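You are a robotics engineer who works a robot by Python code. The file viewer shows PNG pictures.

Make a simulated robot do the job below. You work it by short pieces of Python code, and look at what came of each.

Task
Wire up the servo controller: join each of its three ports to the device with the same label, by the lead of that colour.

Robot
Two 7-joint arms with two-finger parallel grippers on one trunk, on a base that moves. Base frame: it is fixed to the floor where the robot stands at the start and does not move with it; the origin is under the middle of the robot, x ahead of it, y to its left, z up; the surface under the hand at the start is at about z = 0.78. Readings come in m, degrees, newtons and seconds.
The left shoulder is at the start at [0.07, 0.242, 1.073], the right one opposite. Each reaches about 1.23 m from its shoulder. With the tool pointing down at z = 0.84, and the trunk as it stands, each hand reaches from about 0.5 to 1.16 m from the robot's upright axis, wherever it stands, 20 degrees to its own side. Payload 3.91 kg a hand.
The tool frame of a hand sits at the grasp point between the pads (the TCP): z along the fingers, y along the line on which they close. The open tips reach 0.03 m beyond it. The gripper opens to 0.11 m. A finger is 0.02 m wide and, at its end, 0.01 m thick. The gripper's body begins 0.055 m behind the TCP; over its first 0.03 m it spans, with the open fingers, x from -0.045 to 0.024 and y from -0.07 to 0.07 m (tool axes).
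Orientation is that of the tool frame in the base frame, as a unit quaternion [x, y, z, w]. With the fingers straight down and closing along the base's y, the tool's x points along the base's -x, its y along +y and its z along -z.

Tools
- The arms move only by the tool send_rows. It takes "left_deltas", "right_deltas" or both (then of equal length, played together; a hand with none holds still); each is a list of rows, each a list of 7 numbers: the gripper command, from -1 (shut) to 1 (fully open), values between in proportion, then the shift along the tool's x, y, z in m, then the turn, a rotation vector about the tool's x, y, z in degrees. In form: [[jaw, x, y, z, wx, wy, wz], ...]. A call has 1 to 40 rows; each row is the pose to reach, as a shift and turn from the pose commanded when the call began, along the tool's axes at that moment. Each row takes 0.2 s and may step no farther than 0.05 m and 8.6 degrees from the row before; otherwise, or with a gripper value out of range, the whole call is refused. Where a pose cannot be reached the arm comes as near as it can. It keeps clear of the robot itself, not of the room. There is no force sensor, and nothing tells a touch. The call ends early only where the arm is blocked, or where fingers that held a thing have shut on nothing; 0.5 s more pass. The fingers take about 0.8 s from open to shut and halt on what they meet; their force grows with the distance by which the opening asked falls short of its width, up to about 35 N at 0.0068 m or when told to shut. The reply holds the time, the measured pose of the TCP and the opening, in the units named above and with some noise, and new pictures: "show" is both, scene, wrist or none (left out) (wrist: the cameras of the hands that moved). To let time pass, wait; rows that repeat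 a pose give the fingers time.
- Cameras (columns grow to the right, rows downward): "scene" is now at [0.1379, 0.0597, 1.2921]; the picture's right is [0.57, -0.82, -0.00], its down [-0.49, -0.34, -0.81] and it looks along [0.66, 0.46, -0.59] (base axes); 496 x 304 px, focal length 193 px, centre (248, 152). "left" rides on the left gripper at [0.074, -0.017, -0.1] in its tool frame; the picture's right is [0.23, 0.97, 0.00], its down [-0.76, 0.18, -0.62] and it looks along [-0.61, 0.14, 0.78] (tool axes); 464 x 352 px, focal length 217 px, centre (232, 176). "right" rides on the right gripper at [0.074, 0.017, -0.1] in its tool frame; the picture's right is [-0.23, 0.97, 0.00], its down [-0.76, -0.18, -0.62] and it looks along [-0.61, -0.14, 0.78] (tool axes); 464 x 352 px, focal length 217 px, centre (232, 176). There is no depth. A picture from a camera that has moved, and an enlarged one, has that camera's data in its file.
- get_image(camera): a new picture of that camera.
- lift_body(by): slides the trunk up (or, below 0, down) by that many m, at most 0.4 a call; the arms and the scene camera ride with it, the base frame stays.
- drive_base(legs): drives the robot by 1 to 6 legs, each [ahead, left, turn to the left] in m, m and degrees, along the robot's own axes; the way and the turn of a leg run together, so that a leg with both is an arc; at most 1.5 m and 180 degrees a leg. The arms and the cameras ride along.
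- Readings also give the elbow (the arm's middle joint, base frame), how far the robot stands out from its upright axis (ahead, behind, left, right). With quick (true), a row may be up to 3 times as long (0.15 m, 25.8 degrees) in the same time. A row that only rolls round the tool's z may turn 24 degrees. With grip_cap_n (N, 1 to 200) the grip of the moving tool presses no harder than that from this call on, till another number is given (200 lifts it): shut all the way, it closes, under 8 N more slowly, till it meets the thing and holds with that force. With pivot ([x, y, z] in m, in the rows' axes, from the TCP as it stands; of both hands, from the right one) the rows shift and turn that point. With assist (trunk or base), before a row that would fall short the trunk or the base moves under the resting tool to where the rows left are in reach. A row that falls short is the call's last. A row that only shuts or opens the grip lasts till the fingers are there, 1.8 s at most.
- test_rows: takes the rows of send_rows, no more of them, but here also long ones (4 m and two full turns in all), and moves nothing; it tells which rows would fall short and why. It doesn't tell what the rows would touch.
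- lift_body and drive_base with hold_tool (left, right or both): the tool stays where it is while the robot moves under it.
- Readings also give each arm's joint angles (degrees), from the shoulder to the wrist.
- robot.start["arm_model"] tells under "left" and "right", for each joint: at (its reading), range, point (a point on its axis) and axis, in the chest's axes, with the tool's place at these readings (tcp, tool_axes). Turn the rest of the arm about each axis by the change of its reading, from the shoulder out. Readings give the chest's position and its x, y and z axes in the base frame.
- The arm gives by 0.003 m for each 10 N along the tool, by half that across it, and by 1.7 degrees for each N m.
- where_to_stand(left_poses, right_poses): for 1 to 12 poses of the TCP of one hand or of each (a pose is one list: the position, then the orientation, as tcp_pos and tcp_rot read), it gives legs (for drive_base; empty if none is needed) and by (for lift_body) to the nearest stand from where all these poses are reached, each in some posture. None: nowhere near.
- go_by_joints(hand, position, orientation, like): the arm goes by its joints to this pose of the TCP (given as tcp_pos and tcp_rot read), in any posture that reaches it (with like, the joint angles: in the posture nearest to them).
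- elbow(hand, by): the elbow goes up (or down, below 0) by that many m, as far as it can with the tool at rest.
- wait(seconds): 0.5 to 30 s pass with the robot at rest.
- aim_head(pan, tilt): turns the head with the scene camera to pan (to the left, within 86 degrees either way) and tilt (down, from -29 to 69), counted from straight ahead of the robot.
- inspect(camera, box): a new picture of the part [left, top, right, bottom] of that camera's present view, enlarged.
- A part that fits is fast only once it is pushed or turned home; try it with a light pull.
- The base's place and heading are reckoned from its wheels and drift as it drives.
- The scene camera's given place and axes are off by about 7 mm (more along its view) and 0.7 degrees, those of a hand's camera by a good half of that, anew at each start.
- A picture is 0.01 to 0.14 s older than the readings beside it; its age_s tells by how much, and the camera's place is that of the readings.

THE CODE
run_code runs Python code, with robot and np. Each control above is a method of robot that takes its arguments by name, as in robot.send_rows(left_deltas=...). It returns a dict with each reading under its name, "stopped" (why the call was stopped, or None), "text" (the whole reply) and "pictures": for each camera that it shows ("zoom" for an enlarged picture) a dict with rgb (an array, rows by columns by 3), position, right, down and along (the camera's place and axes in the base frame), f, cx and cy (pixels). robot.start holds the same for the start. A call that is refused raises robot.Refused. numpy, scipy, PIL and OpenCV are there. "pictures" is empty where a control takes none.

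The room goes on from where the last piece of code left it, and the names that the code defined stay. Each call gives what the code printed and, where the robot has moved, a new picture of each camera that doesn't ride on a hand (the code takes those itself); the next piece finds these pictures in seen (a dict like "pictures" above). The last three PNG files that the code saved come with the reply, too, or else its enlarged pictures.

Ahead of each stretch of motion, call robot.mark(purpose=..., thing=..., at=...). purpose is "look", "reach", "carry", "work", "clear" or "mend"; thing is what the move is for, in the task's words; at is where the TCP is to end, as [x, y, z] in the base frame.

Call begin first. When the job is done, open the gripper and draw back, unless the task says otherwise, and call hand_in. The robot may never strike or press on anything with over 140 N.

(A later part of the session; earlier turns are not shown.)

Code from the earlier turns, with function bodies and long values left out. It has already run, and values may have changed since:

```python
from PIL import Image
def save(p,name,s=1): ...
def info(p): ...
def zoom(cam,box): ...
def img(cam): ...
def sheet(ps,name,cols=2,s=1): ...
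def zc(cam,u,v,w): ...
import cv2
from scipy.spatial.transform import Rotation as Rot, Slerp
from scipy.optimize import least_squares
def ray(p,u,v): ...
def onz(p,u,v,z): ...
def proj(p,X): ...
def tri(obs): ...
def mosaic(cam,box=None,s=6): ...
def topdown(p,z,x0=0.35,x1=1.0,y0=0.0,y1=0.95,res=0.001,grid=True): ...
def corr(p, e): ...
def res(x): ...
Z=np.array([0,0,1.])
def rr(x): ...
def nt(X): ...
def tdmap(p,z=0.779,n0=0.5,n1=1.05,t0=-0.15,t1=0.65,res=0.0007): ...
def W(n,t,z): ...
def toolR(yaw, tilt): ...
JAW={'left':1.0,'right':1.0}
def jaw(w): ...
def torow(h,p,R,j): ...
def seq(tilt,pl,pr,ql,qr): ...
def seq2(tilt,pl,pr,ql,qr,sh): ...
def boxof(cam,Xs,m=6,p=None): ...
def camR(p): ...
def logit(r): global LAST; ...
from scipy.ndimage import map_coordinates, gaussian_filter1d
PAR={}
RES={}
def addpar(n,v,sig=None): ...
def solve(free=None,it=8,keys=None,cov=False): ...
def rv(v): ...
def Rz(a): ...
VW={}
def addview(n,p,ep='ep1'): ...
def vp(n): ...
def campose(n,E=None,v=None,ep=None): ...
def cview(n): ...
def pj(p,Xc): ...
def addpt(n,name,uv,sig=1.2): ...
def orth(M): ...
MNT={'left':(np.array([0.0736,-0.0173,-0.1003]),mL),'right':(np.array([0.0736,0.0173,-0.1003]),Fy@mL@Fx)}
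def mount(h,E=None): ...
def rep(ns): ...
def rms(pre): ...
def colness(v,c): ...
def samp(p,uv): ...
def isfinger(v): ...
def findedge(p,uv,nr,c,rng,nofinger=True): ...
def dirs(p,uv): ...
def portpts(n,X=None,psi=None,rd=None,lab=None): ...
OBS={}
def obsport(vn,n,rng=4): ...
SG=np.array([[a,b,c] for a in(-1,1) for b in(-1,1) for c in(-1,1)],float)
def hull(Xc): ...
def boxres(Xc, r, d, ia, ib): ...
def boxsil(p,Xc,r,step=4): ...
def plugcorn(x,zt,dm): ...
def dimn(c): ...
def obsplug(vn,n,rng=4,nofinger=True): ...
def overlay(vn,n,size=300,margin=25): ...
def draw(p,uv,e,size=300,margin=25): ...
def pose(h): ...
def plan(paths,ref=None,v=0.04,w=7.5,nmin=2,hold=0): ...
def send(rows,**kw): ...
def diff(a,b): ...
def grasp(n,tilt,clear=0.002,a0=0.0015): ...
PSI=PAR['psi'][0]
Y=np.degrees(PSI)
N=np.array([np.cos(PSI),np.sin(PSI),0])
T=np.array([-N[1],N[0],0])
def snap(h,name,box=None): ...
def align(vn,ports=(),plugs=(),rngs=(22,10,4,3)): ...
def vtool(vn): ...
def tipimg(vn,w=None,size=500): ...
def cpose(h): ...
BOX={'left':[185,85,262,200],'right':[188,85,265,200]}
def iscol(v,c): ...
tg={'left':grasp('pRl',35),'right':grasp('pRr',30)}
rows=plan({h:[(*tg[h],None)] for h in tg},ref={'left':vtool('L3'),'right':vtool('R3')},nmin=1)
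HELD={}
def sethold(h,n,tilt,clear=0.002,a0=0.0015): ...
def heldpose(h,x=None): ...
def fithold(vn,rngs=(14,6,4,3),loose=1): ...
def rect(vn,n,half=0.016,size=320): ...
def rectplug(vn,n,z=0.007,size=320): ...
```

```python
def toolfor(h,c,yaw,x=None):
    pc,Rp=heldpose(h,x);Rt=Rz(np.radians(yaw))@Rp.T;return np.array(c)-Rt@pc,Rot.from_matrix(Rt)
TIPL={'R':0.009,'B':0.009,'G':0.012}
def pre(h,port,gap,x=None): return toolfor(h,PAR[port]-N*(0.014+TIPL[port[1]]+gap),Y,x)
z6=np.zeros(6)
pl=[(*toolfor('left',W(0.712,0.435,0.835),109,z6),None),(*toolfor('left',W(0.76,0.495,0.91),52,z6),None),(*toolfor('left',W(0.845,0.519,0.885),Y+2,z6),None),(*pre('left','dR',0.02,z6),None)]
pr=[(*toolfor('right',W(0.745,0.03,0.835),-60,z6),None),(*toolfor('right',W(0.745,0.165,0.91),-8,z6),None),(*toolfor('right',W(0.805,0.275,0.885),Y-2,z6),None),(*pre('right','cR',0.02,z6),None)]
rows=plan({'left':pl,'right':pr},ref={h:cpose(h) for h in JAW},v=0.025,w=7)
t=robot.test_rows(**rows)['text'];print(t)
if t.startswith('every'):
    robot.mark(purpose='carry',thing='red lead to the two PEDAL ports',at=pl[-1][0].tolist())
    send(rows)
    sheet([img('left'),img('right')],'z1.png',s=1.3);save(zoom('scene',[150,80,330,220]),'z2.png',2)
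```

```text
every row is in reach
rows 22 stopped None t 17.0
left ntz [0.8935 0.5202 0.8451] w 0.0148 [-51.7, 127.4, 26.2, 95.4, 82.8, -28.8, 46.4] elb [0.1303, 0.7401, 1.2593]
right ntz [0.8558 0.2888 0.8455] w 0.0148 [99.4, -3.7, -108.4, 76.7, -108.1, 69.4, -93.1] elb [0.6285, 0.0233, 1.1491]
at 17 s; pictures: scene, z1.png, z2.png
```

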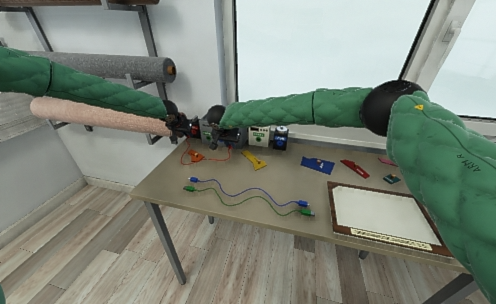

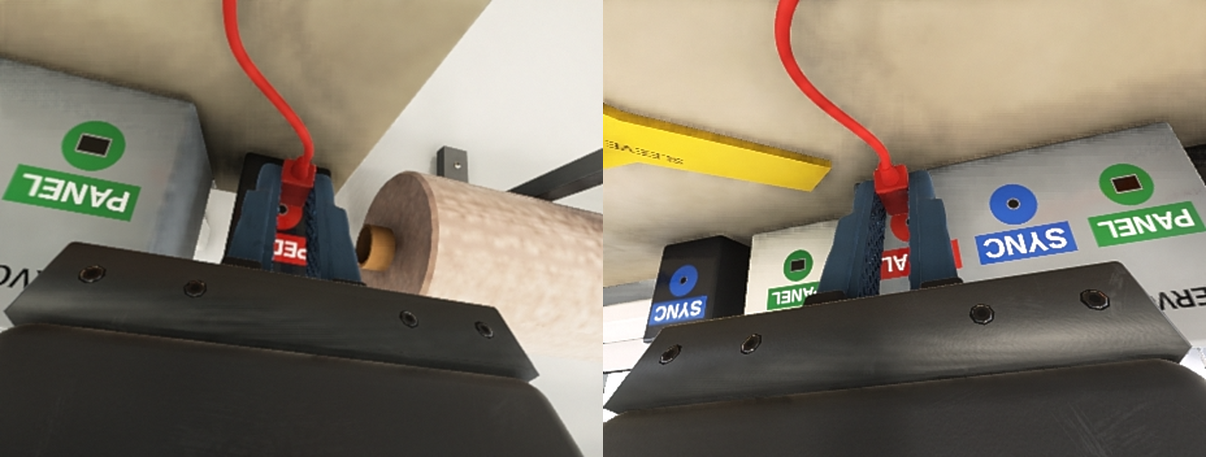

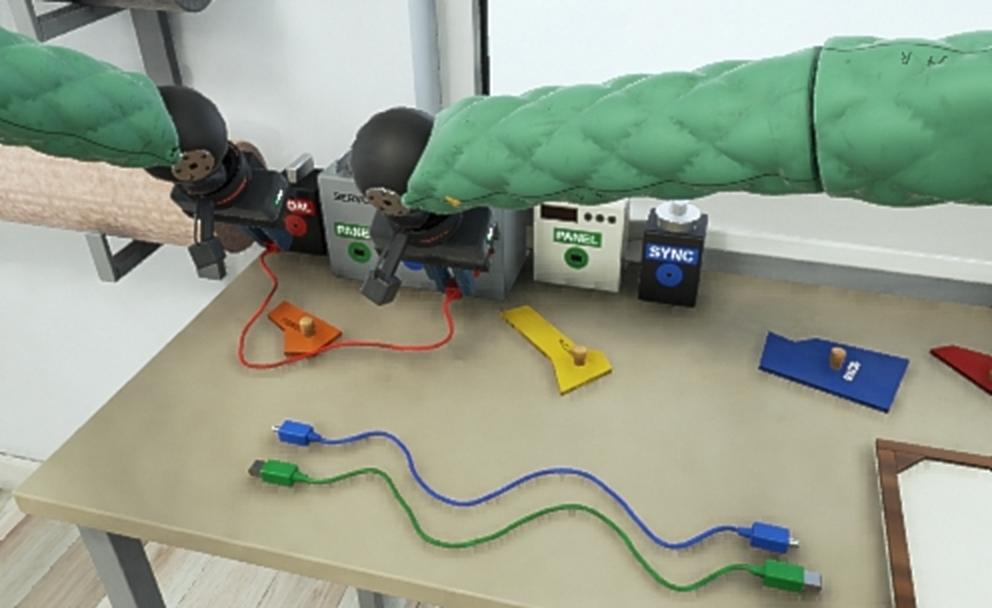

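```python
def visible(vn,uv):
    p=VW[vn]
    if 'w' not in p: return np.ones(len(uv),bool)
    h=p['cam'];o,R=mount(h);d=dirs(p,uv);Q=o+(d@R.T)[:,None]*np.linspace(0.03,0.2,171)[None,:,None]
    ay=np.abs(Q[...,1])-p['w']/2
    occ=((ay>-0.001)&(ay<np.where(Q[...,2]>0.012,0.012,0.016))&(np.abs(Q[...,0])<0.012)&(Q[...,2]<0.032))|((np.abs(Q[...,1])<0.058)&(np.abs(Q[...,0])<0.024)&(Q[...,2]<-0.056))
    if p.get('held'):
        c,Rp=heldpose(h);occ|=(np.abs((Q-c)@Rp)<np.array([.0145,.0085,.0075])).all(-1)
    return ~occ.any(1)
def obsport(vn,n,rng=4):
    p=VW[vn];o,R=campose(vn);X,nq,tq=portpts(n);key='ed_%s_%s'%(vn,n);RES.pop(key,None);OBS.pop(key,None)
    if ((X-o)@R)[:,2].min()<0.03: return 0
    P=lambda X:pj(p,(X-o)@R);uv=P(X);t=P(X+tq*1e-4)-uv;nr=np.c_[-t[:,1],t[:,0]];nr/=np.linalg.norm(nr,axis=1)[:,None];nr*=np.sign(((P(X+nq*1e-4)-uv)*nr).sum(1))[:,None]
    kp=np.where(visible(vn,uv))[0]
    if len(kp)<8: return 0
    e,ok=findedge(p,uv[kp],nr[kp],n[1],rng)
    if len(ok)<8: return 0
    ok=kp[ok]
    def f(E,v,ep,X,psi,rd,lab,nr=nr[ok]):
        o,R=campose(vn,E,v,ep);return ((pj(p,(portpts(n,X,psi,rd,lab)[0][ok]-o)@R)-e)*nr).sum(1)/0.6
    RES[key]=(vp(vn)+[n,'psi','rd','lab'+n],f,1.0);OBS[key]=e;return len(ok)
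snap('left','L5',[0,80,262,215]);snap('right','R5',[30,100,464,255])
for vn in('L5','R5'): VW[vn]['held']=True
ims=[fithold('L5',loose=2),fithold('R5',loose=2)]
align('L5',ports=['cG','dR']);align('R5',ports=['cG','cB','cR','dG','dB']);solve(it=3)
rep(['E_left','E_right','zt','dimR','rd','psi','v_L5','v_R5']);print(rms('ed_L5'),rms('ed_R5'))
def setpsi():
    global PSI,Y,N,T
    PSI=PAR['psi'][0];Y=np.degrees(PSI);N=np.array([np.cos(PSI),np.sin(PSI),0]);T=np.array([-N[1],N[0],0])
setpsi()
ims=[fithold('L5',loose=2),fithold('R5',loose=2)]
def state(vn,port):
    h=VW[vn]['cam'];p,R=vtool(vn);c,Rp=heldpose(h);Rw=R.as_matrix()@Rp;tip=p+R.apply(c)+Rw[:,0]*(0.014+TIPL[port[1]])
    e=nt(tip-PAR[port])*1000
    print(vn,port,'tip-port (n,t,z) mm',np.round(e,2),'roll,pitch,yaw',np.round(Rot.from_matrix(Rz(PSI).T@Rw).as_rotvec(degrees=True),2));return e
state('L5','dR');state('R5','cR')
sheet(ims+[overlay('L5','dR',500),overlay('R5','cR',500),overlay('L5','cG',500),overlay('R5','cB',500)],'z1.png',3)
```

```text
L5 held [ 0.44 -0.    0.83] [ 1.22 -2.57  0.59] sd [0.37 0.06 0.19] [0.32 0.33 0.25] 61 med 0.28
R5 held [ 0.28 -0.01  0.43] [-0.22 -0.52  0.23] sd [0.29 0.08 0.19] [0.27 0.46 0.25] 67 med 0.32
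L5 [96, 14] [ 0.5972 -0.385  -0.754   0.0466  0.4367 -0.9585]
R5 [95, 96, 25, 78, 93] [-0.8754  0.1199 -0.2826  1.7991 -0.3969  0.5911]
E_left [ 3.9173  1.2945 -3.2895  2.3216  0.7154  0.9774] +- [0.2  0.29 0.33 1.1  1.1  0.98]
E_right [ 3.4293 -1.8388  2.3381 10.8634  2.6452 -5.8192] +- [0.19 0.28 0.33 1.13 1.05 0.98]
zt [780.5834] +- [0.42]
dimR [27.9575 15.9613 13.953   2.0748] +- [0.04 0.02 0.04 0.04]
rd [14.0153] +- [0.01]
psi [327.263] +- [0.92]
v_L5 [ 0.73   -0.1686 -0.4832  0.2783 -0.6601 -0.6894] +- [0.33 0.31 0.34 1.25 1.27 1.07]
v_R5 [-0.8634  0.1515 -0.0745  1.2022 -0.4205  0.5715] +- [0.28 0.3  0.3  1.18 1.09 0.96]
{'ed_L5_cG': (0.37, 96), 'ed_L5_dR': (0.19, 14)} {'ed_R5_cG': (0.33, 95), 'ed_R5_cB': (0.29, 96), 'ed_R5_cR': (0.25, 25), 'ed_R5_dG': (0.65, 78), 'ed_R5_dB': (0.25, 93)}
L5 held [0.32 0.01 0.94] [ 1.2  -2.58  0.56] sd [0.37 0.06 0.19] [0.32 0.33 0.25] 61 med 0.28
R5 held [ 0.18 -0.02  0.54] [-0.2  -0.5   0.24] sd [0.29 0.08 0.19] [0.27 0.46 0.25] 67 med 0.32
L5 dR tip-port (n,t,z) mm [-20.25   1.89   1.76] roll,pitch,yaw [ 1.16 -2.57  0.71]
R5 cR tip-port (n,t,z) mm [-20.11  -0.31   0.96] roll,pitch,yaw [-0.43 -0.6   0.15]
at 17 s; pictures: z1.png
```

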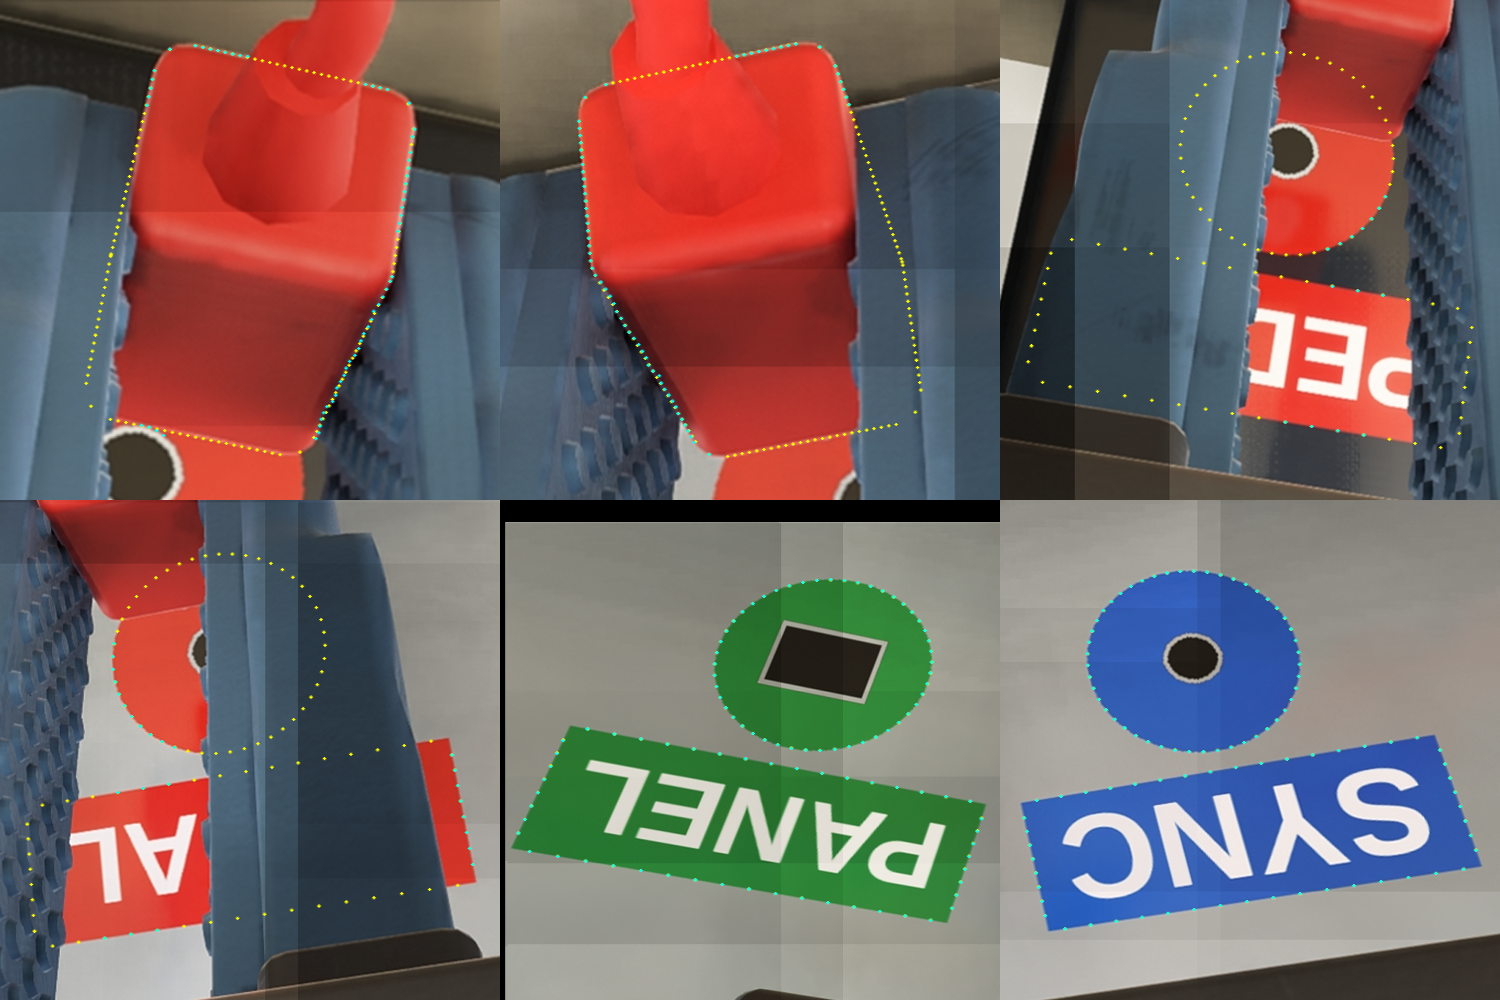

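```python
tg={'left':pre('left','dR',0.003),'right':pre('right','cR',0.003)}
rows=plan({h:[(*tg[h],None)] for h in tg},ref={'left':vtool('L5'),'right':vtool('R5')},v=0.007)
send(rows)
CNT=[5]
def measure(jobs,show=True,loose=2):
    CNT[0]+=1;out={};ims=[]
    for h,(port,others) in jobs.items():
        vn=h[0].upper()+str(CNT[0]);Xs=np.concatenate([portpts(n)[0] for n in [port]+others])
        b=boxof(h,Xs,5,corr(img(h),PAR['E_'+h]));B_=BOX[h]
        snap(h,vn,[min(b[0],B_[0]+15),min(b[1],112),max(b[2],B_[2]-10),max(b[3],180)]);VW[vn]['held']=True
        ims.append(fithold(vn,loose=loose));align(vn,ports=[port]+others,rngs=(14,6,3));state(vn,port);out[h]=vtool(vn);ims.append(overlay(vn,port,500))
    if show: sheet(ims,'z1.png',2)
    return out
jobs={'left':('dR',['cG']),'right':('cR',['cB','cG','dG'])}
ref=measure(jobs)
def scenecheck(jobs,ref,ports):
    vn='S'+str(CNT[0]);snap('scene',vn,[180,115,292,160]);align(vn,ports=ports,rngs=(5,3));c=cview(vn);ims=[]
    for h in jobs:
        p,R=ref[h];pc,Rp=heldpose(h);Rw=R.as_matrix()@Rp;cw=p+R.apply(pc);dm=PAR['dimR'];o,Rc=campose(vn)
        uv=boxsil(c,(cw+(SG*(dm[:3]/2-dm[3]))@Rw.T-o)@Rc,dm[3],2)[0]
        ims.append(draw(c,uv,proj(c,np.array([cw+Rw[:,0]*(0.014+TIPL[jobs[h][0][1]]),PAR[jobs[h][0]]])),500,30))
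    sheet(ims,'z2.png')
scenecheck(jobs,ref,['dG','dB'])
```

```text
rows 4 stopped None t 18.3
left ntz [0.9105 0.5202 0.8455] w 0.0148 [-54.0, 128.5, 28.7, 91.5, 91.7, -30.2, 38.2] elb [0.148, 0.7399, 1.2512]
right ntz [0.8721 0.2899 0.8452] w 0.0148 [98.7, -3.9, -108.0, 74.0, -107.4, 68.4, -95.6] elb [0.625, 0.0294, 1.1401]
L6 held [0.32 0.01 0.9 ] [ 1.14 -2.57  0.57] sd [0.34 0.06 0.17] [0.31 0.25 0.21] 64 med 0.16
L6 [0, 84] [-0.0834  0.0333 -0.7724 -0.4782 -1.3597  0.3835]
L6 dR tip-port (n,t,z) mm [-2.63  0.47  0.56] roll,pitch,yaw [ 0.03 -0.43  0.13]
R6 held [0.1  0.01 0.62] [-0.15 -0.64  0.35] sd [0.27 0.07 0.17] [0.28 0.27 0.22] 67 med 0.25
R6 [19, 96, 83, 85] [ 0.0346  0.5725 -1.1701 -0.1279  0.2011 -0.8138]
R6 cR tip-port (n,t,z) mm [-3.05  0.2  -0.13] roll,pitch,yaw [ 0.23 -0.31  0.56]
S6 [88, 85] [ 0.0282 -0.0254 -0.139   0.0752 -0.0607  0.0272]
at 18 s; pictures: scene, z1.png, z2.png
```

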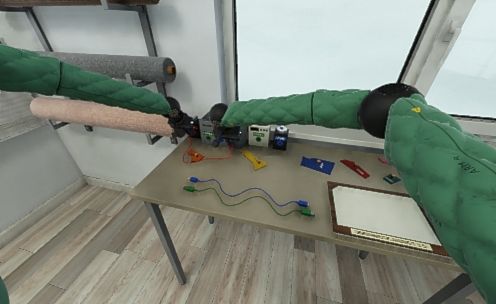

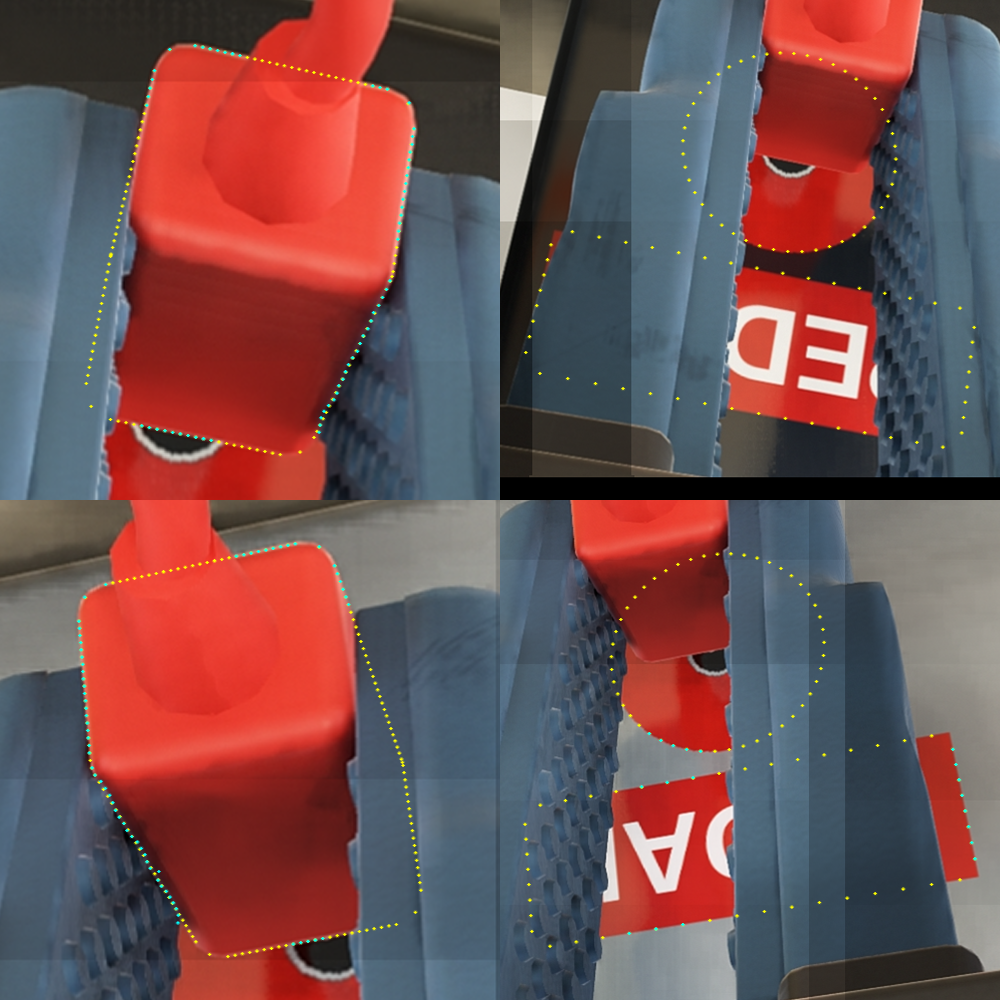

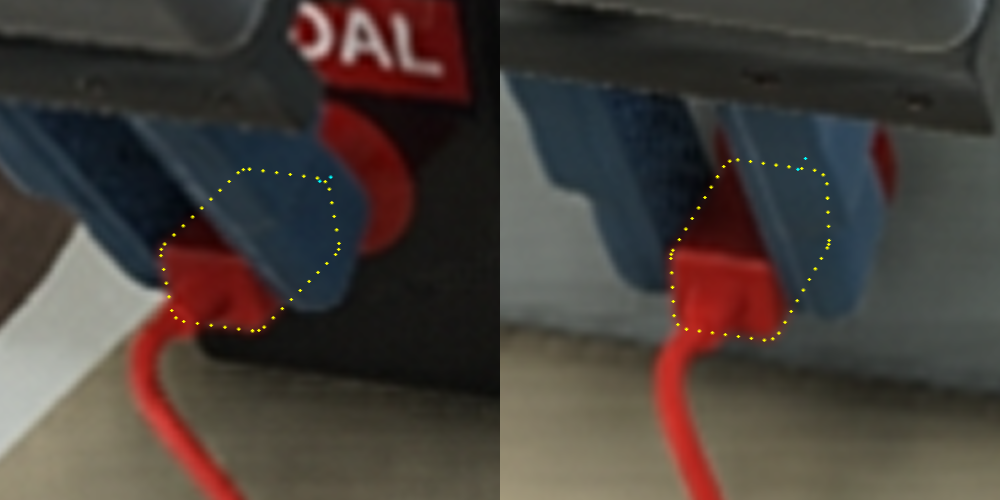

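```python
def obsport(vn,n,rng=4):
    p=VW[vn];o,R=campose(vn);X,nq,tq=portpts(n);key='ed_%s_%s'%(vn,n);RES.pop(key,None);OBS.pop(key,None)
    if ((X-o)@R)[:,2].min()<0.03: return 0
    P=lambda X:pj(p,(X-o)@R);uv=P(X);t=P(X+tq*1e-4)-uv;nr=np.c_[-t[:,1],t[:,0]];nr/=np.linalg.norm(nr,axis=1)[:,None];nr*=np.sign(((P(X+nq*1e-4)-uv)*nr).sum(1))[:,None]
    kp=np.where(visible(vn,uv))[0]
    if len(kp)<8: return 0
    e,ok=findedge(p,uv[kp],nr[kp],n[1],rng,'w' not in p)
    if len(ok)<8: return 0
    ok=kp[ok]
    def f(E,v,ep,X,psi,rd,lab,nr=nr[ok]):
        o,R=campose(vn,E,v,ep);return ((pj(p,(portpts(n,X,psi,rd,lab)[0][ok]-o)@R)-e)*nr).sum(1)/0.6
    RES[key]=(vp(vn)+[n,'psi','rd','lab'+n],f,1.0);OBS[key]=e;return len(ok)
align('L6',ports=['dR','cG'],rngs=(5,3));state('L6','dR');ref['left']=vtool('L6')
def axial(jobs,ref,gaps):
    rows={}
    for h,(port,_) in jobs.items():
        p0,R0_=ref[h];rows[h+'_deltas']=[]
        for g in gaps:
            p,R=pre(h,port,g);rows[h+'_deltas'].append([-1]+R0_.inv().apply(p-p0).tolist()+(R0_.inv()*R).as_rotvec(degrees=True).tolist())
    return rows
robot.mark(purpose='work',thing='push the red plugs into the PEDAL ports',at=pre('left','dR',-0.009)[0].tolist())
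send(axial(jobs,ref,[0.002,0.0005,-0.0015,-0.004,-0.0065,-0.009,-0.011,-0.0125]))
ref=measure(jobs,loose=3)
```

```text
L6 [9, 84] [-0.1638  0.0905 -0.748   0.4505 -0.8069 -0.07  ]
L6 dR tip-port (n,t,z) mm [-2.65  0.46  0.47] roll,pitch,yaw [ 0.   -0.38  0.16]
rows 8 stopped None t 20.3
left ntz [0.9242 0.5214 0.8464] w 0.0148 [-56.1, 129.2, 30.8, 88.7, 96.3, -31.4, 33.3] elb [0.1593, 0.7343, 1.2453]
right ntz [0.8852 0.2894 0.8467] w 0.0148 [98.0, -4.6, -107.6, 70.9, -105.9, 68.5, -98.2] elb [0.6231, 0.0354, 1.1364]
L7 held [ 0.33 -0.01  0.71] [ 0.88 -1.46  0.32] sd [0.36 0.09 0.29] [0.31 1.58 0.47] 54 med 0.27
L7 [9, 79] [ 0.5274  0.853  -0.2666 -0.9685  0.2276 -0.3585]
L7 dR tip-port (n,t,z) mm [ 9.31 -0.34 -0.57] roll,pitch,yaw [-0.63  1.84 -0.67]
R7 held [0.17 0.   0.48] [-0.05 -0.07  0.42] sd [0.28 0.11 0.29] [0.31 1.07 0.42] 58 med 0.23
R7 [19, 96, 78, 94] [ 0.6023 -0.9974 -0.0149 -0.6192  0.131  -0.6432]
R7 cR tip-port (n,t,z) mm [ 8.94  0.25 -0.22] roll,pitch,yaw [0.14 1.33 0.25]
at 20 s; pictures: scene, z1.png
```

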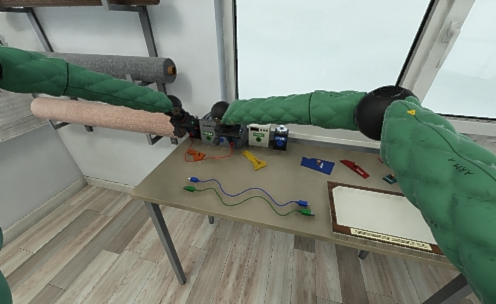

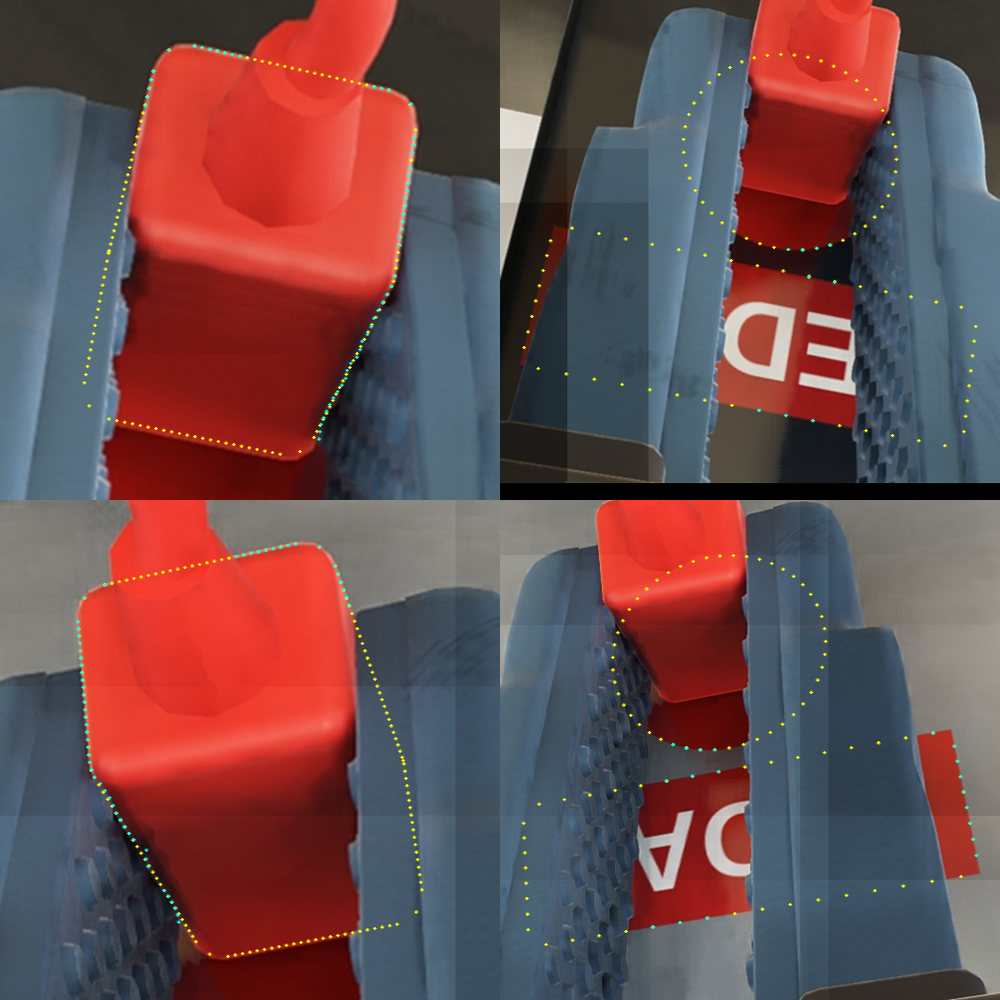

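```python
def shift(ds,js=None,hands=('left','right')):
    rows={}
    for h in hands:
        R=cpose(h)[1];rows[h+'_deltas']=[[JAW[h] if js is None else js[i]]+R.inv().apply(d).tolist()+[0,0,0] for i,d in enumerate(ds)]
    return rows
robot.mark(purpose='work',thing='light pull on the red plugs',at=pre('left','dR',-0.008)[0].tolist())
send(shift([-0.003*N,-0.0048*N]))
ref=measure(jobs,loose=3)
```

```text
rows 2 stopped None t 20.8
left ntz [0.9241 0.5214 0.8462] w 0.0148 [-55.7, 129.1, 30.5, 89.1, 95.5, -31.0, 34.0] elb [0.1552, 0.7376, 1.2463]
right ntz [0.8852 0.2893 0.8464] w 0.0148 [98.2, -4.4, -107.7, 71.5, -106.4, 68.4, -97.5] elb [0.6236, 0.0333, 1.1388]
L8 held [0.17 0.04 0.72] [ 1.04 -0.85  0.67] sd [0.34 0.09 0.29] [0.3  1.58 0.46] 56 med 0.22
L8 [8, 79] [ 0.4252  0.6508  0.6987 -0.905   0.3755  0.4015]
L8 dR tip-port (n,t,z) mm [ 9.13 -0.13 -0.77] roll,pitch,yaw [-0.4   2.14 -0.35]
R8 held [ 0.21 -0.03  0.54] [-0.11 -0.64  0.34] sd [0.29 0.11 0.29] [0.33 1.12 0.43] 59 med 0.3
R8 [19, 96, 78, 94] [-0.7241 -0.2782 -0.3068 -1.1865 -0.7752 -0.4585]
R8 cR tip-port (n,t,z) mm [9.12 0.17 0.09] roll,pitch,yaw [0.17 0.36 0.22]
at 21 s; pictures: scene, z1.png
```

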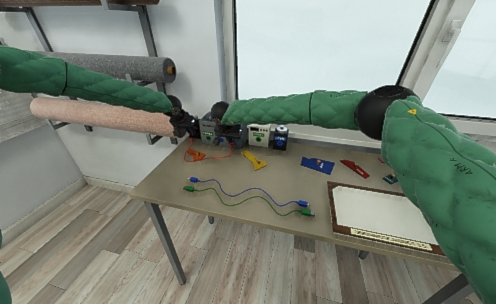

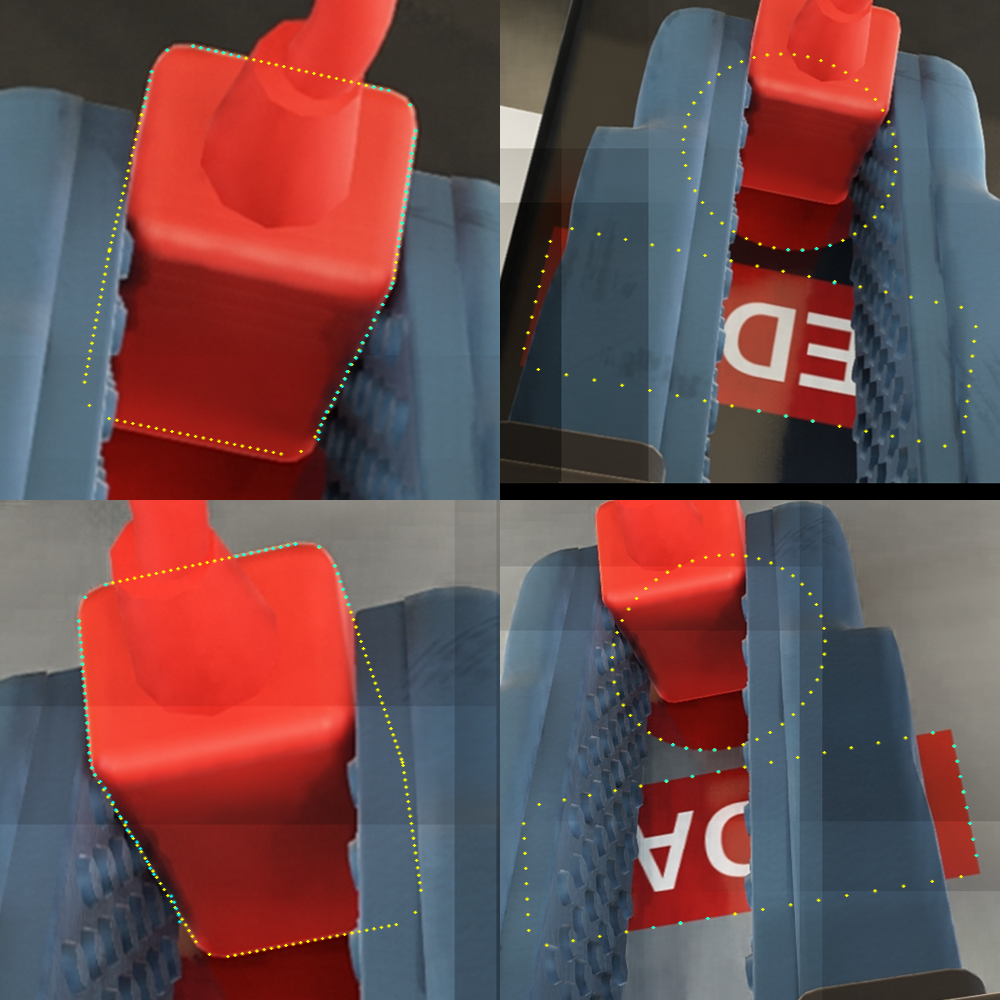

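```python
def release(thing,back=0.0013,w=0.032,up=0.06):
    rows={}
    for h in JAW:
        R=cpose(h)[1];b=R.inv().apply(back*N);j=jaw(w)
        rows[h+'_deltas']=[[j,*b,0,0,0],[j,*b,0,0,0],[j,*b,0,0,0]]+[[j,*(b+np.array([0,0,-s*up])),0,0,0] for s in (0.12,0.4,0.75,1)]
        rows[h+'_deltas']=np.array(rows[h+'_deltas']).tolist()
    p,R=cpose('left');robot.mark(purpose='clear',thing=thing,at=(p+R.apply([0,0,-up])).tolist());send(rows)
release('red lead')
sheet([zoom('left',[130,30,330,182]),zoom('right',[130,30,330,182]),zoom('scene',[175,108,255,170])],'z1.png',3)
def above(nl,nr,tl,tr,wl,wr,thing,dz=0.035):
    gl,gr=grasp(nl,tl),grasp(nr,tr);pa={}
    for h,g,w,tt,n in (('left',gl,wl,tl,nl),('right',gr,wr,tr,nr)):
        p0=cpose(h)[0];m=(p0+g[0])/2;m[2]=0.905
        pa[h]=[(m,toolR(Y+0.45*(np.degrees(PAR[n][2])-Y),tt),None),(g[0]+dz*Z,g[1],jaw(w))]
    rows=plan(pa,ref={h:cpose(h) for h in JAW},v=0.035)
    t=robot.test_rows(**rows)['text'];print(t)
    if t.startswith('every'):
        robot.mark(purpose='reach',thing=thing,at=gl[0].tolist());send(rows)
if LAST['stopped'] is None and min(LAST['left_width'],LAST['right_width'])>0.025:
    above('pBl','pBr',30,30,0.027,0.025,'both plugs of the blue lead')
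sheet([img('left'),img('right')],'z2.png',s=1.3);save(zoom('scene',[165,90,335,225]),'z3.png',2)
```

```text
rows 7 stopped None t 23.4
left ntz [0.8919 0.5227 0.8965] w 0.0318 [-48.7, 125.8, 29.2, 94.4, 94.6, -35.3, 34.5] elb [0.1101, 0.7438, 1.2644]
right ntz [0.8544 0.2872 0.8981] w 0.0317 [102.0, -2.9, -105.7, 76.9, -104.6, 71.9, -94.9] elb [0.6255, 0.0209, 1.1751]
every row is in reach
rows 14 stopped None t 27.9
left ntz [0.6506 0.3551 0.8444] w 0.0289 [-51.2, 136.6, 33.7, 122.2, 86.0, -81.1, 155.8] elb [0.1918, 0.6958, 1.3036]
right ntz [ 0.638  -0.029   0.8465] w 0.0245 [104.1, 20.6, -111.6, 112.2, -84.6, 100.1, -0.2] elb [0.6733, -0.1996, 1.1814]
at 28 s; pictures: scene, z1.png, z2.png, z3.png
```

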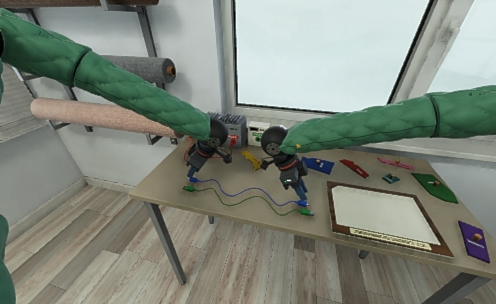

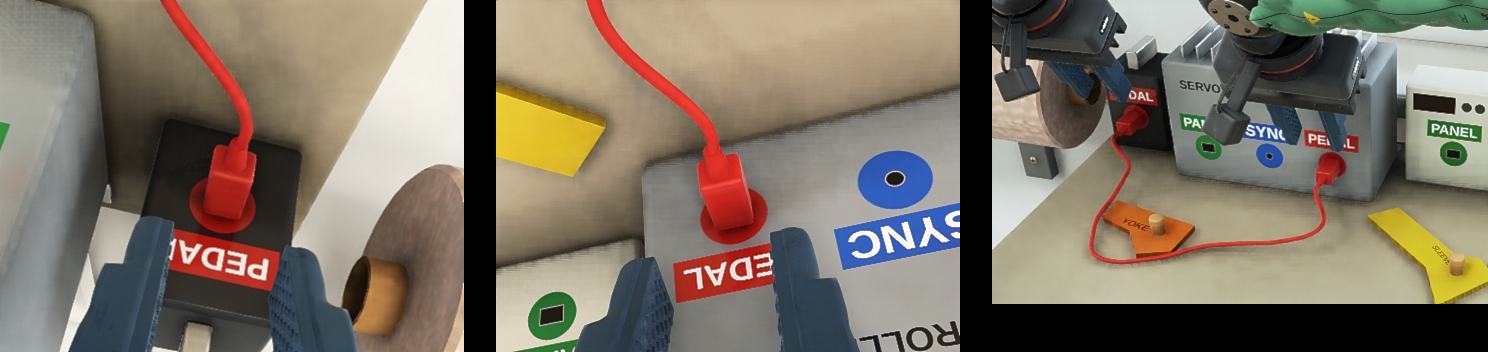

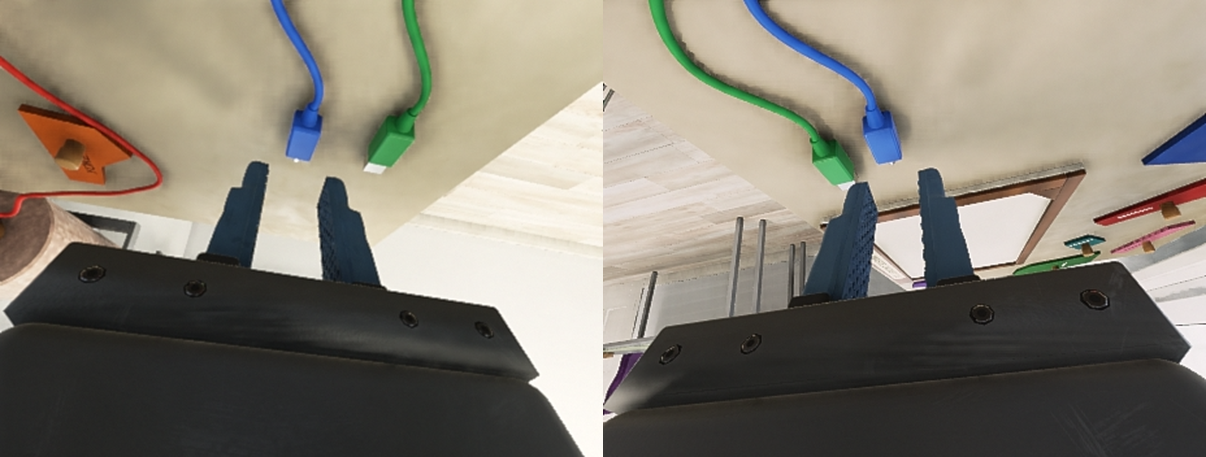

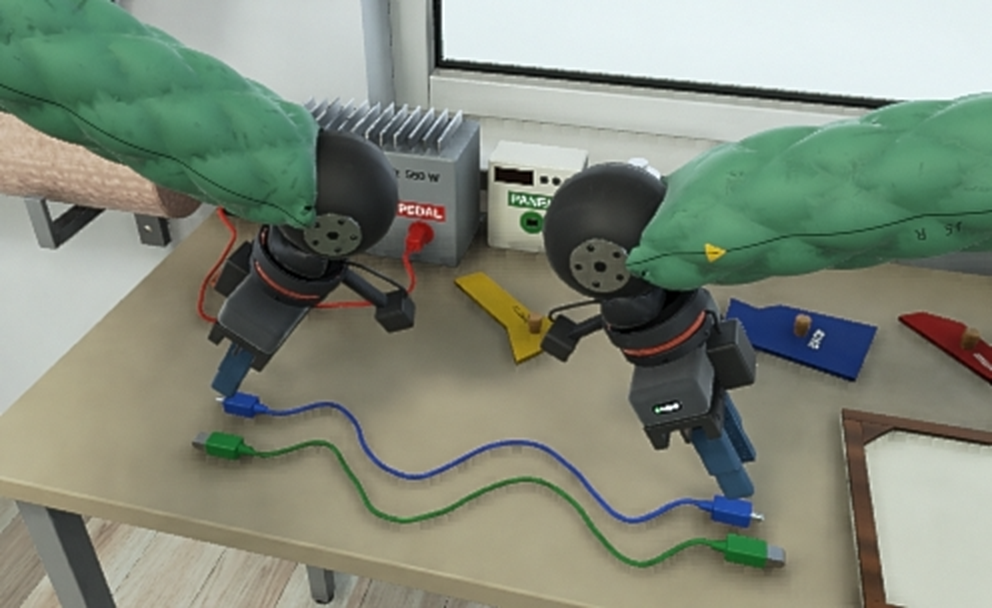

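```python
def lookplugs(pl,pr):
    CNT[0]+=1;out={}
    for h,ns in (('left',pl),('right',pr)):
        vn=h[0].upper()+str(CNT[0]);Xs=np.concatenate([plugcorn(PAR[n],PAR['zt'],PAR['dimR']) for n in ns])
        snap(h,vn,boxof(h,Xs,12,corr(img(h),PAR['E_'+h])));align(vn,plugs=ns,rngs=(16,8,3));out[h]=vtool(vn);print(rms('pl_'+vn))
    return out
ref=lookplugs(['pBl','pGl'],['pBr','pGr'])
tg={'left':grasp('pBl',30),'right':grasp('pBr',30)}
for h in tg: print(h,diff(ref[h],tg[h]))
ok=all(np.abs(PAR['v_'+c+str(CNT[0])][:3]).max()<0.002 for c in 'LR')
if ok:
    send(plan({h:[(*tg[h],None)] for h in tg},ref=ref,v=0.011))
    ref=lookplugs(['pBl','pGl'],['pBr','pGr'])
    for h in tg: print(h,diff(ref[h],tg[h]))
n_=str(CNT[0]);sheet([overlay('L'+n_,'pBl',500),overlay('R'+n_,'pBr',500)],'z1.png')
```

```text
L9 [70, 129] [-0.727   0.1386 -0.4546  1.3403  0.697   0.7961]
{'pl_L9_pBl': (0.31, 70), 'pl_L9_pGl': (0.29, 129)}
R9 [88, 125] [ 0.8529 -0.3085  0.5086  0.3925 -2.5091 -1.2438]
{'pl_R9_pBr': (0.36, 88), 'pl_R9_pGr': (0.41, 125)}
left (array([ 0.79, -0.82, 31.8 ]), array([ 0.5 , -0.22,  0.25]))
right (array([ 3.56, -0.73, 33.83]), array([-0.16, -0.25,  0.29]))
rows 4 stopped None t 29.1
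left ntz [0.6516 0.3566 0.8143] w 0.0289 [-54.0, 137.0, 33.0, 121.7, 83.9, -78.8, 157.5] elb [0.2088, 0.6968, 1.2863]
right ntz [ 0.6348 -0.0286  0.8143] w 0.0245 [102.1, 20.1, -113.2, 112.0, -86.4, 98.2, 1.0] elb [0.6753, -0.1943, 1.1679]
L10 [54, 140] [-0.7202  1.3106  0.7827  1.5635  0.4268 -0.0894]
{'pl_L10_pBl': (0.45, 54), 'pl_L10_pGl': (0.41, 140)}
R10 [66, 46] [-0.2673  1.0211 -1.1553  0.6238 -0.4148 -1.2639]
{'pl_R10_pBr': (0.44, 66), 'pl_R10_pGr': (0.66, 46)}
left (array([ 0.62,  0.23, -0.59]), array([-0.1 , -0.24,  0.29]))
right (array([0.47, 0.18, 0.36]), array([ 0.11, -0.09, -0.15]))
at 29 s; pictures: scene, z1.png
```

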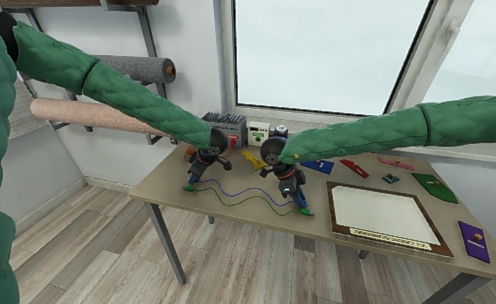

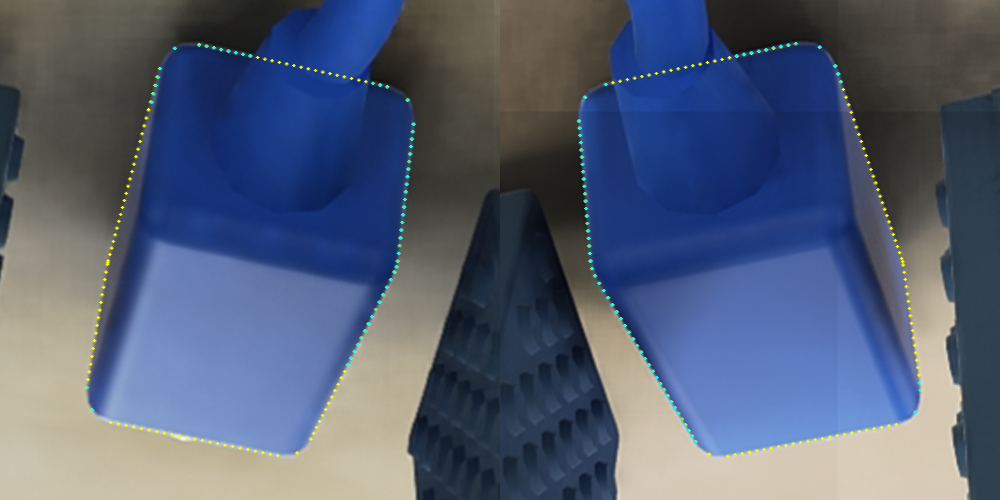

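```python
def iscol(v,c):
    R_,G_,B_=v[...,0]+1,v[...,1]+1,v[...,2]+1
    if c=='R': return (R_>1.33*G_)&(R_>1.33*B_)&((G_-B_)<0.45*(R_-G_))&(R_>40)
    if c=='G': return (G_>1.15*R_)&(G_>1.1*B_)&(G_>30)
    if c=='B': return ((B_-G_)>1.15*(G_-R_))&(B_>1.15*G_)&(B_>1.15*R_)&(B_>45)
def close():
    send({h+'_deltas':[[-1,0,0,0,0,0,0]] for h in JAW})
def checkheld():
    CNT[0]+=1;ims=[]
    for h in JAW:
        vn=h[0].upper()+str(CNT[0]);snap(h,vn,[BOX[h][0],116,BOX[h][2],174]);VW[vn]['held']=True;ims.append(fithold(vn,loose=1.5))
    sheet(ims,'z1.png')
close();sethold('left','pBl',30);sethold('right','pBr',30);checkheld()
```

```text
rows 1 stopped None t 29.9
left ntz [0.6514 0.3569 0.8146] w 0.0151 [-53.9, 136.9, 32.9, 121.8, 83.6, -78.7, 157.1] elb [0.207, 0.6993, 1.2883]
right ntz [ 0.6349 -0.0283  0.8142] w 0.0148 [102.1, 20.1, -113.2, 111.9, -86.3, 98.2, 0.9] elb [0.6772, -0.1922, 1.17]
L11 held [-0.3  -0.02  0.33] [ 1.18 -1.01  0.45] sd [0.31 0.05 0.19] [0.3  0.28 0.24] 59 med 0.17
R11 held [ 0.55  0.05 -0.98] [-0.03 -0.33  0.1 ] sd [0.3  0.09 0.26] [0.43 1.03 0.44] 33 med 0.12
at 30 s; pictures: scene, z1.png
```

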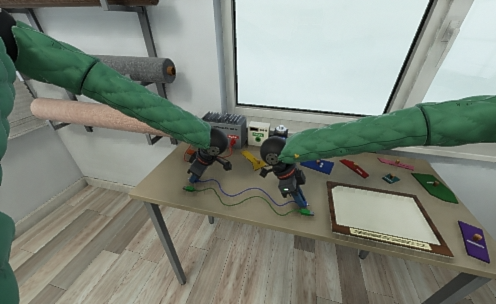

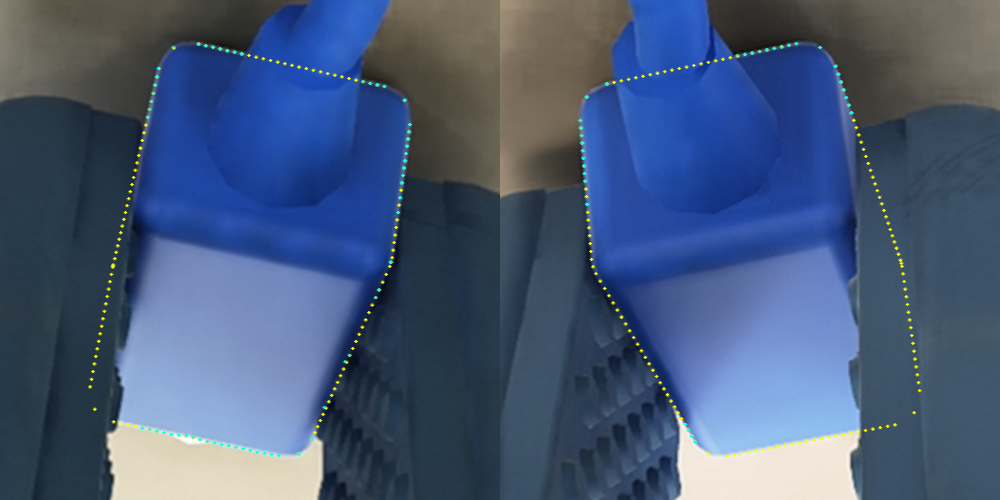

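```python
_fe=findedge
def genedge(p,uv,nr,rng):
    s=np.arange(-rng-5,rng+5.01,0.25);v=samp(p,uv[:,None]+nr[:,None]*s[None,:,None]);out=[];ok=[]
    for i in range(len(uv)):
        if np.isnan(v[i]).any(): continue
        g=np.linalg.norm(gaussian_filter1d(v[i],2.5,order=1,axis=0),axis=1);j=20+np.argmax(g[20:-20])
        if g[j]<1.8 or g[j]<g[j-1] or g[j]<g[j+1]: continue
        w=np.clip(g[j-8:j+9]-0.3*g[j],0,None);out.append(uv[i]+nr[i]*(w@s[j-8:j+9]/w.sum()));ok.append(i)
    return np.array(out).reshape(-1,2),np.array(ok,int)
def findedge(p,uv,nr,c,rng,nofinger=True):
    e,ok=_fe(p,uv,nr,c,rng,nofinger)
    if rng<=4 and not nofinger:
        rest=np.setdiff1d(np.arange(len(uv)),ok)
        if len(rest):
            e2,o2=genedge(p,uv[rest],nr[rest],rng);e=np.r_[e,e2];ok=np.r_[ok,rest[o2]].astype(int)
    return e,ok
sheet([fithold('L11',loose=1.5),fithold('R11',loose=1.5)],'z3.png')
pl=[(*toolfor('left',W(0.656,0.368,0.835),102,z6),None),(*toolfor('left',W(0.71,0.362,0.92),55,z6),None),(*toolfor('left',W(0.82,0.354,0.90),Y+2),None),(*pre('left','cB',0.015),None)]
pr=[(*toolfor('right',W(0.639,-0.04,0.835),-70,z6),None),(*toolfor('right',W(0.715,0.02,0.92),-20,z6),None),(*toolfor('right',W(0.855,0.07,0.90),Y-2),None),(*pre('right','dB',0.015),None)]
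def carry(pl,pr,thing):
    rows=plan({'left':pl,'right':pr},ref={h:cpose(h) for h in JAW},v=0.025,w=7)
    t=robot.test_rows(**rows)['text'];print(t)
    assert t.startswith('every')
    robot.mark(purpose='carry',thing=thing,at=pl[-1][0].tolist());send(rows)
    save(zoom('scene',[165,90,335,225]),'z2.png',2)
carry(pl,pr,'blue lead to the two SYNC ports')
jobs={'left':('cB',['cG']),'right':('dB',['dG'])}
ref=measure(jobs)
```

```text
L11 held [-0.19 -0.01  0.26] [ 0.96 -1.11  0.31] sd [0.31 0.05 0.19] [0.25 0.27 0.18] 86 med 0.27
R11 held [ 0.42  0.04 -0.94] [ 0.06  0.11 -0.05] sd [0.26 0.06 0.16] [0.24 0.25 0.12] 87 med 0.19
every row is in reach
rows 23 stopped None t 34.9
left ntz [0.8589 0.3581 0.8468] w 0.0151 [-56.4, 132.0, 37.6, 104.5, 77.9, -41.3, 61.2] elb [0.1839, 0.7262, 1.256]
right ntz [0.8982 0.0733 0.848 ] w 0.0148 [101.5, 16.2, -111.1, 89.7, -110.4, 64.7, -98.6] elb [0.6753, -0.1529, 1.1626]
L12 held [-0.06  0.06  0.04] [ 0.62 -0.79  0.42] sd [0.34 0.06 0.21] [0.24 0.28 0.15] 92 med 0.34
L12 [23, 64] [ 0.0389 -0.0802 -0.3145  0.575   0.9514  0.2945]
L12 cB tip-port (n,t,z) mm [-17.02   3.37  -0.06] roll,pitch,yaw [-0.35  0.44  0.54]
R12 held [ 0.13  0.05 -0.88] [-0.08  0.55 -0.32] sd [0.31 0.07 0.19] [0.24 0.27 0.14] 84 med 0.23
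R12 [22, 96] [ 0.9828 -0.4679 -0.2679 -2.4055 -0.928  -1.7591]
R12 dB tip-port (n,t,z) mm [-15.79  -0.69   0.73] roll,pitch,yaw [-0.37  0.44 -0.36]
at 35 s; pictures: scene, z3.png, z2.png, z1.png
```

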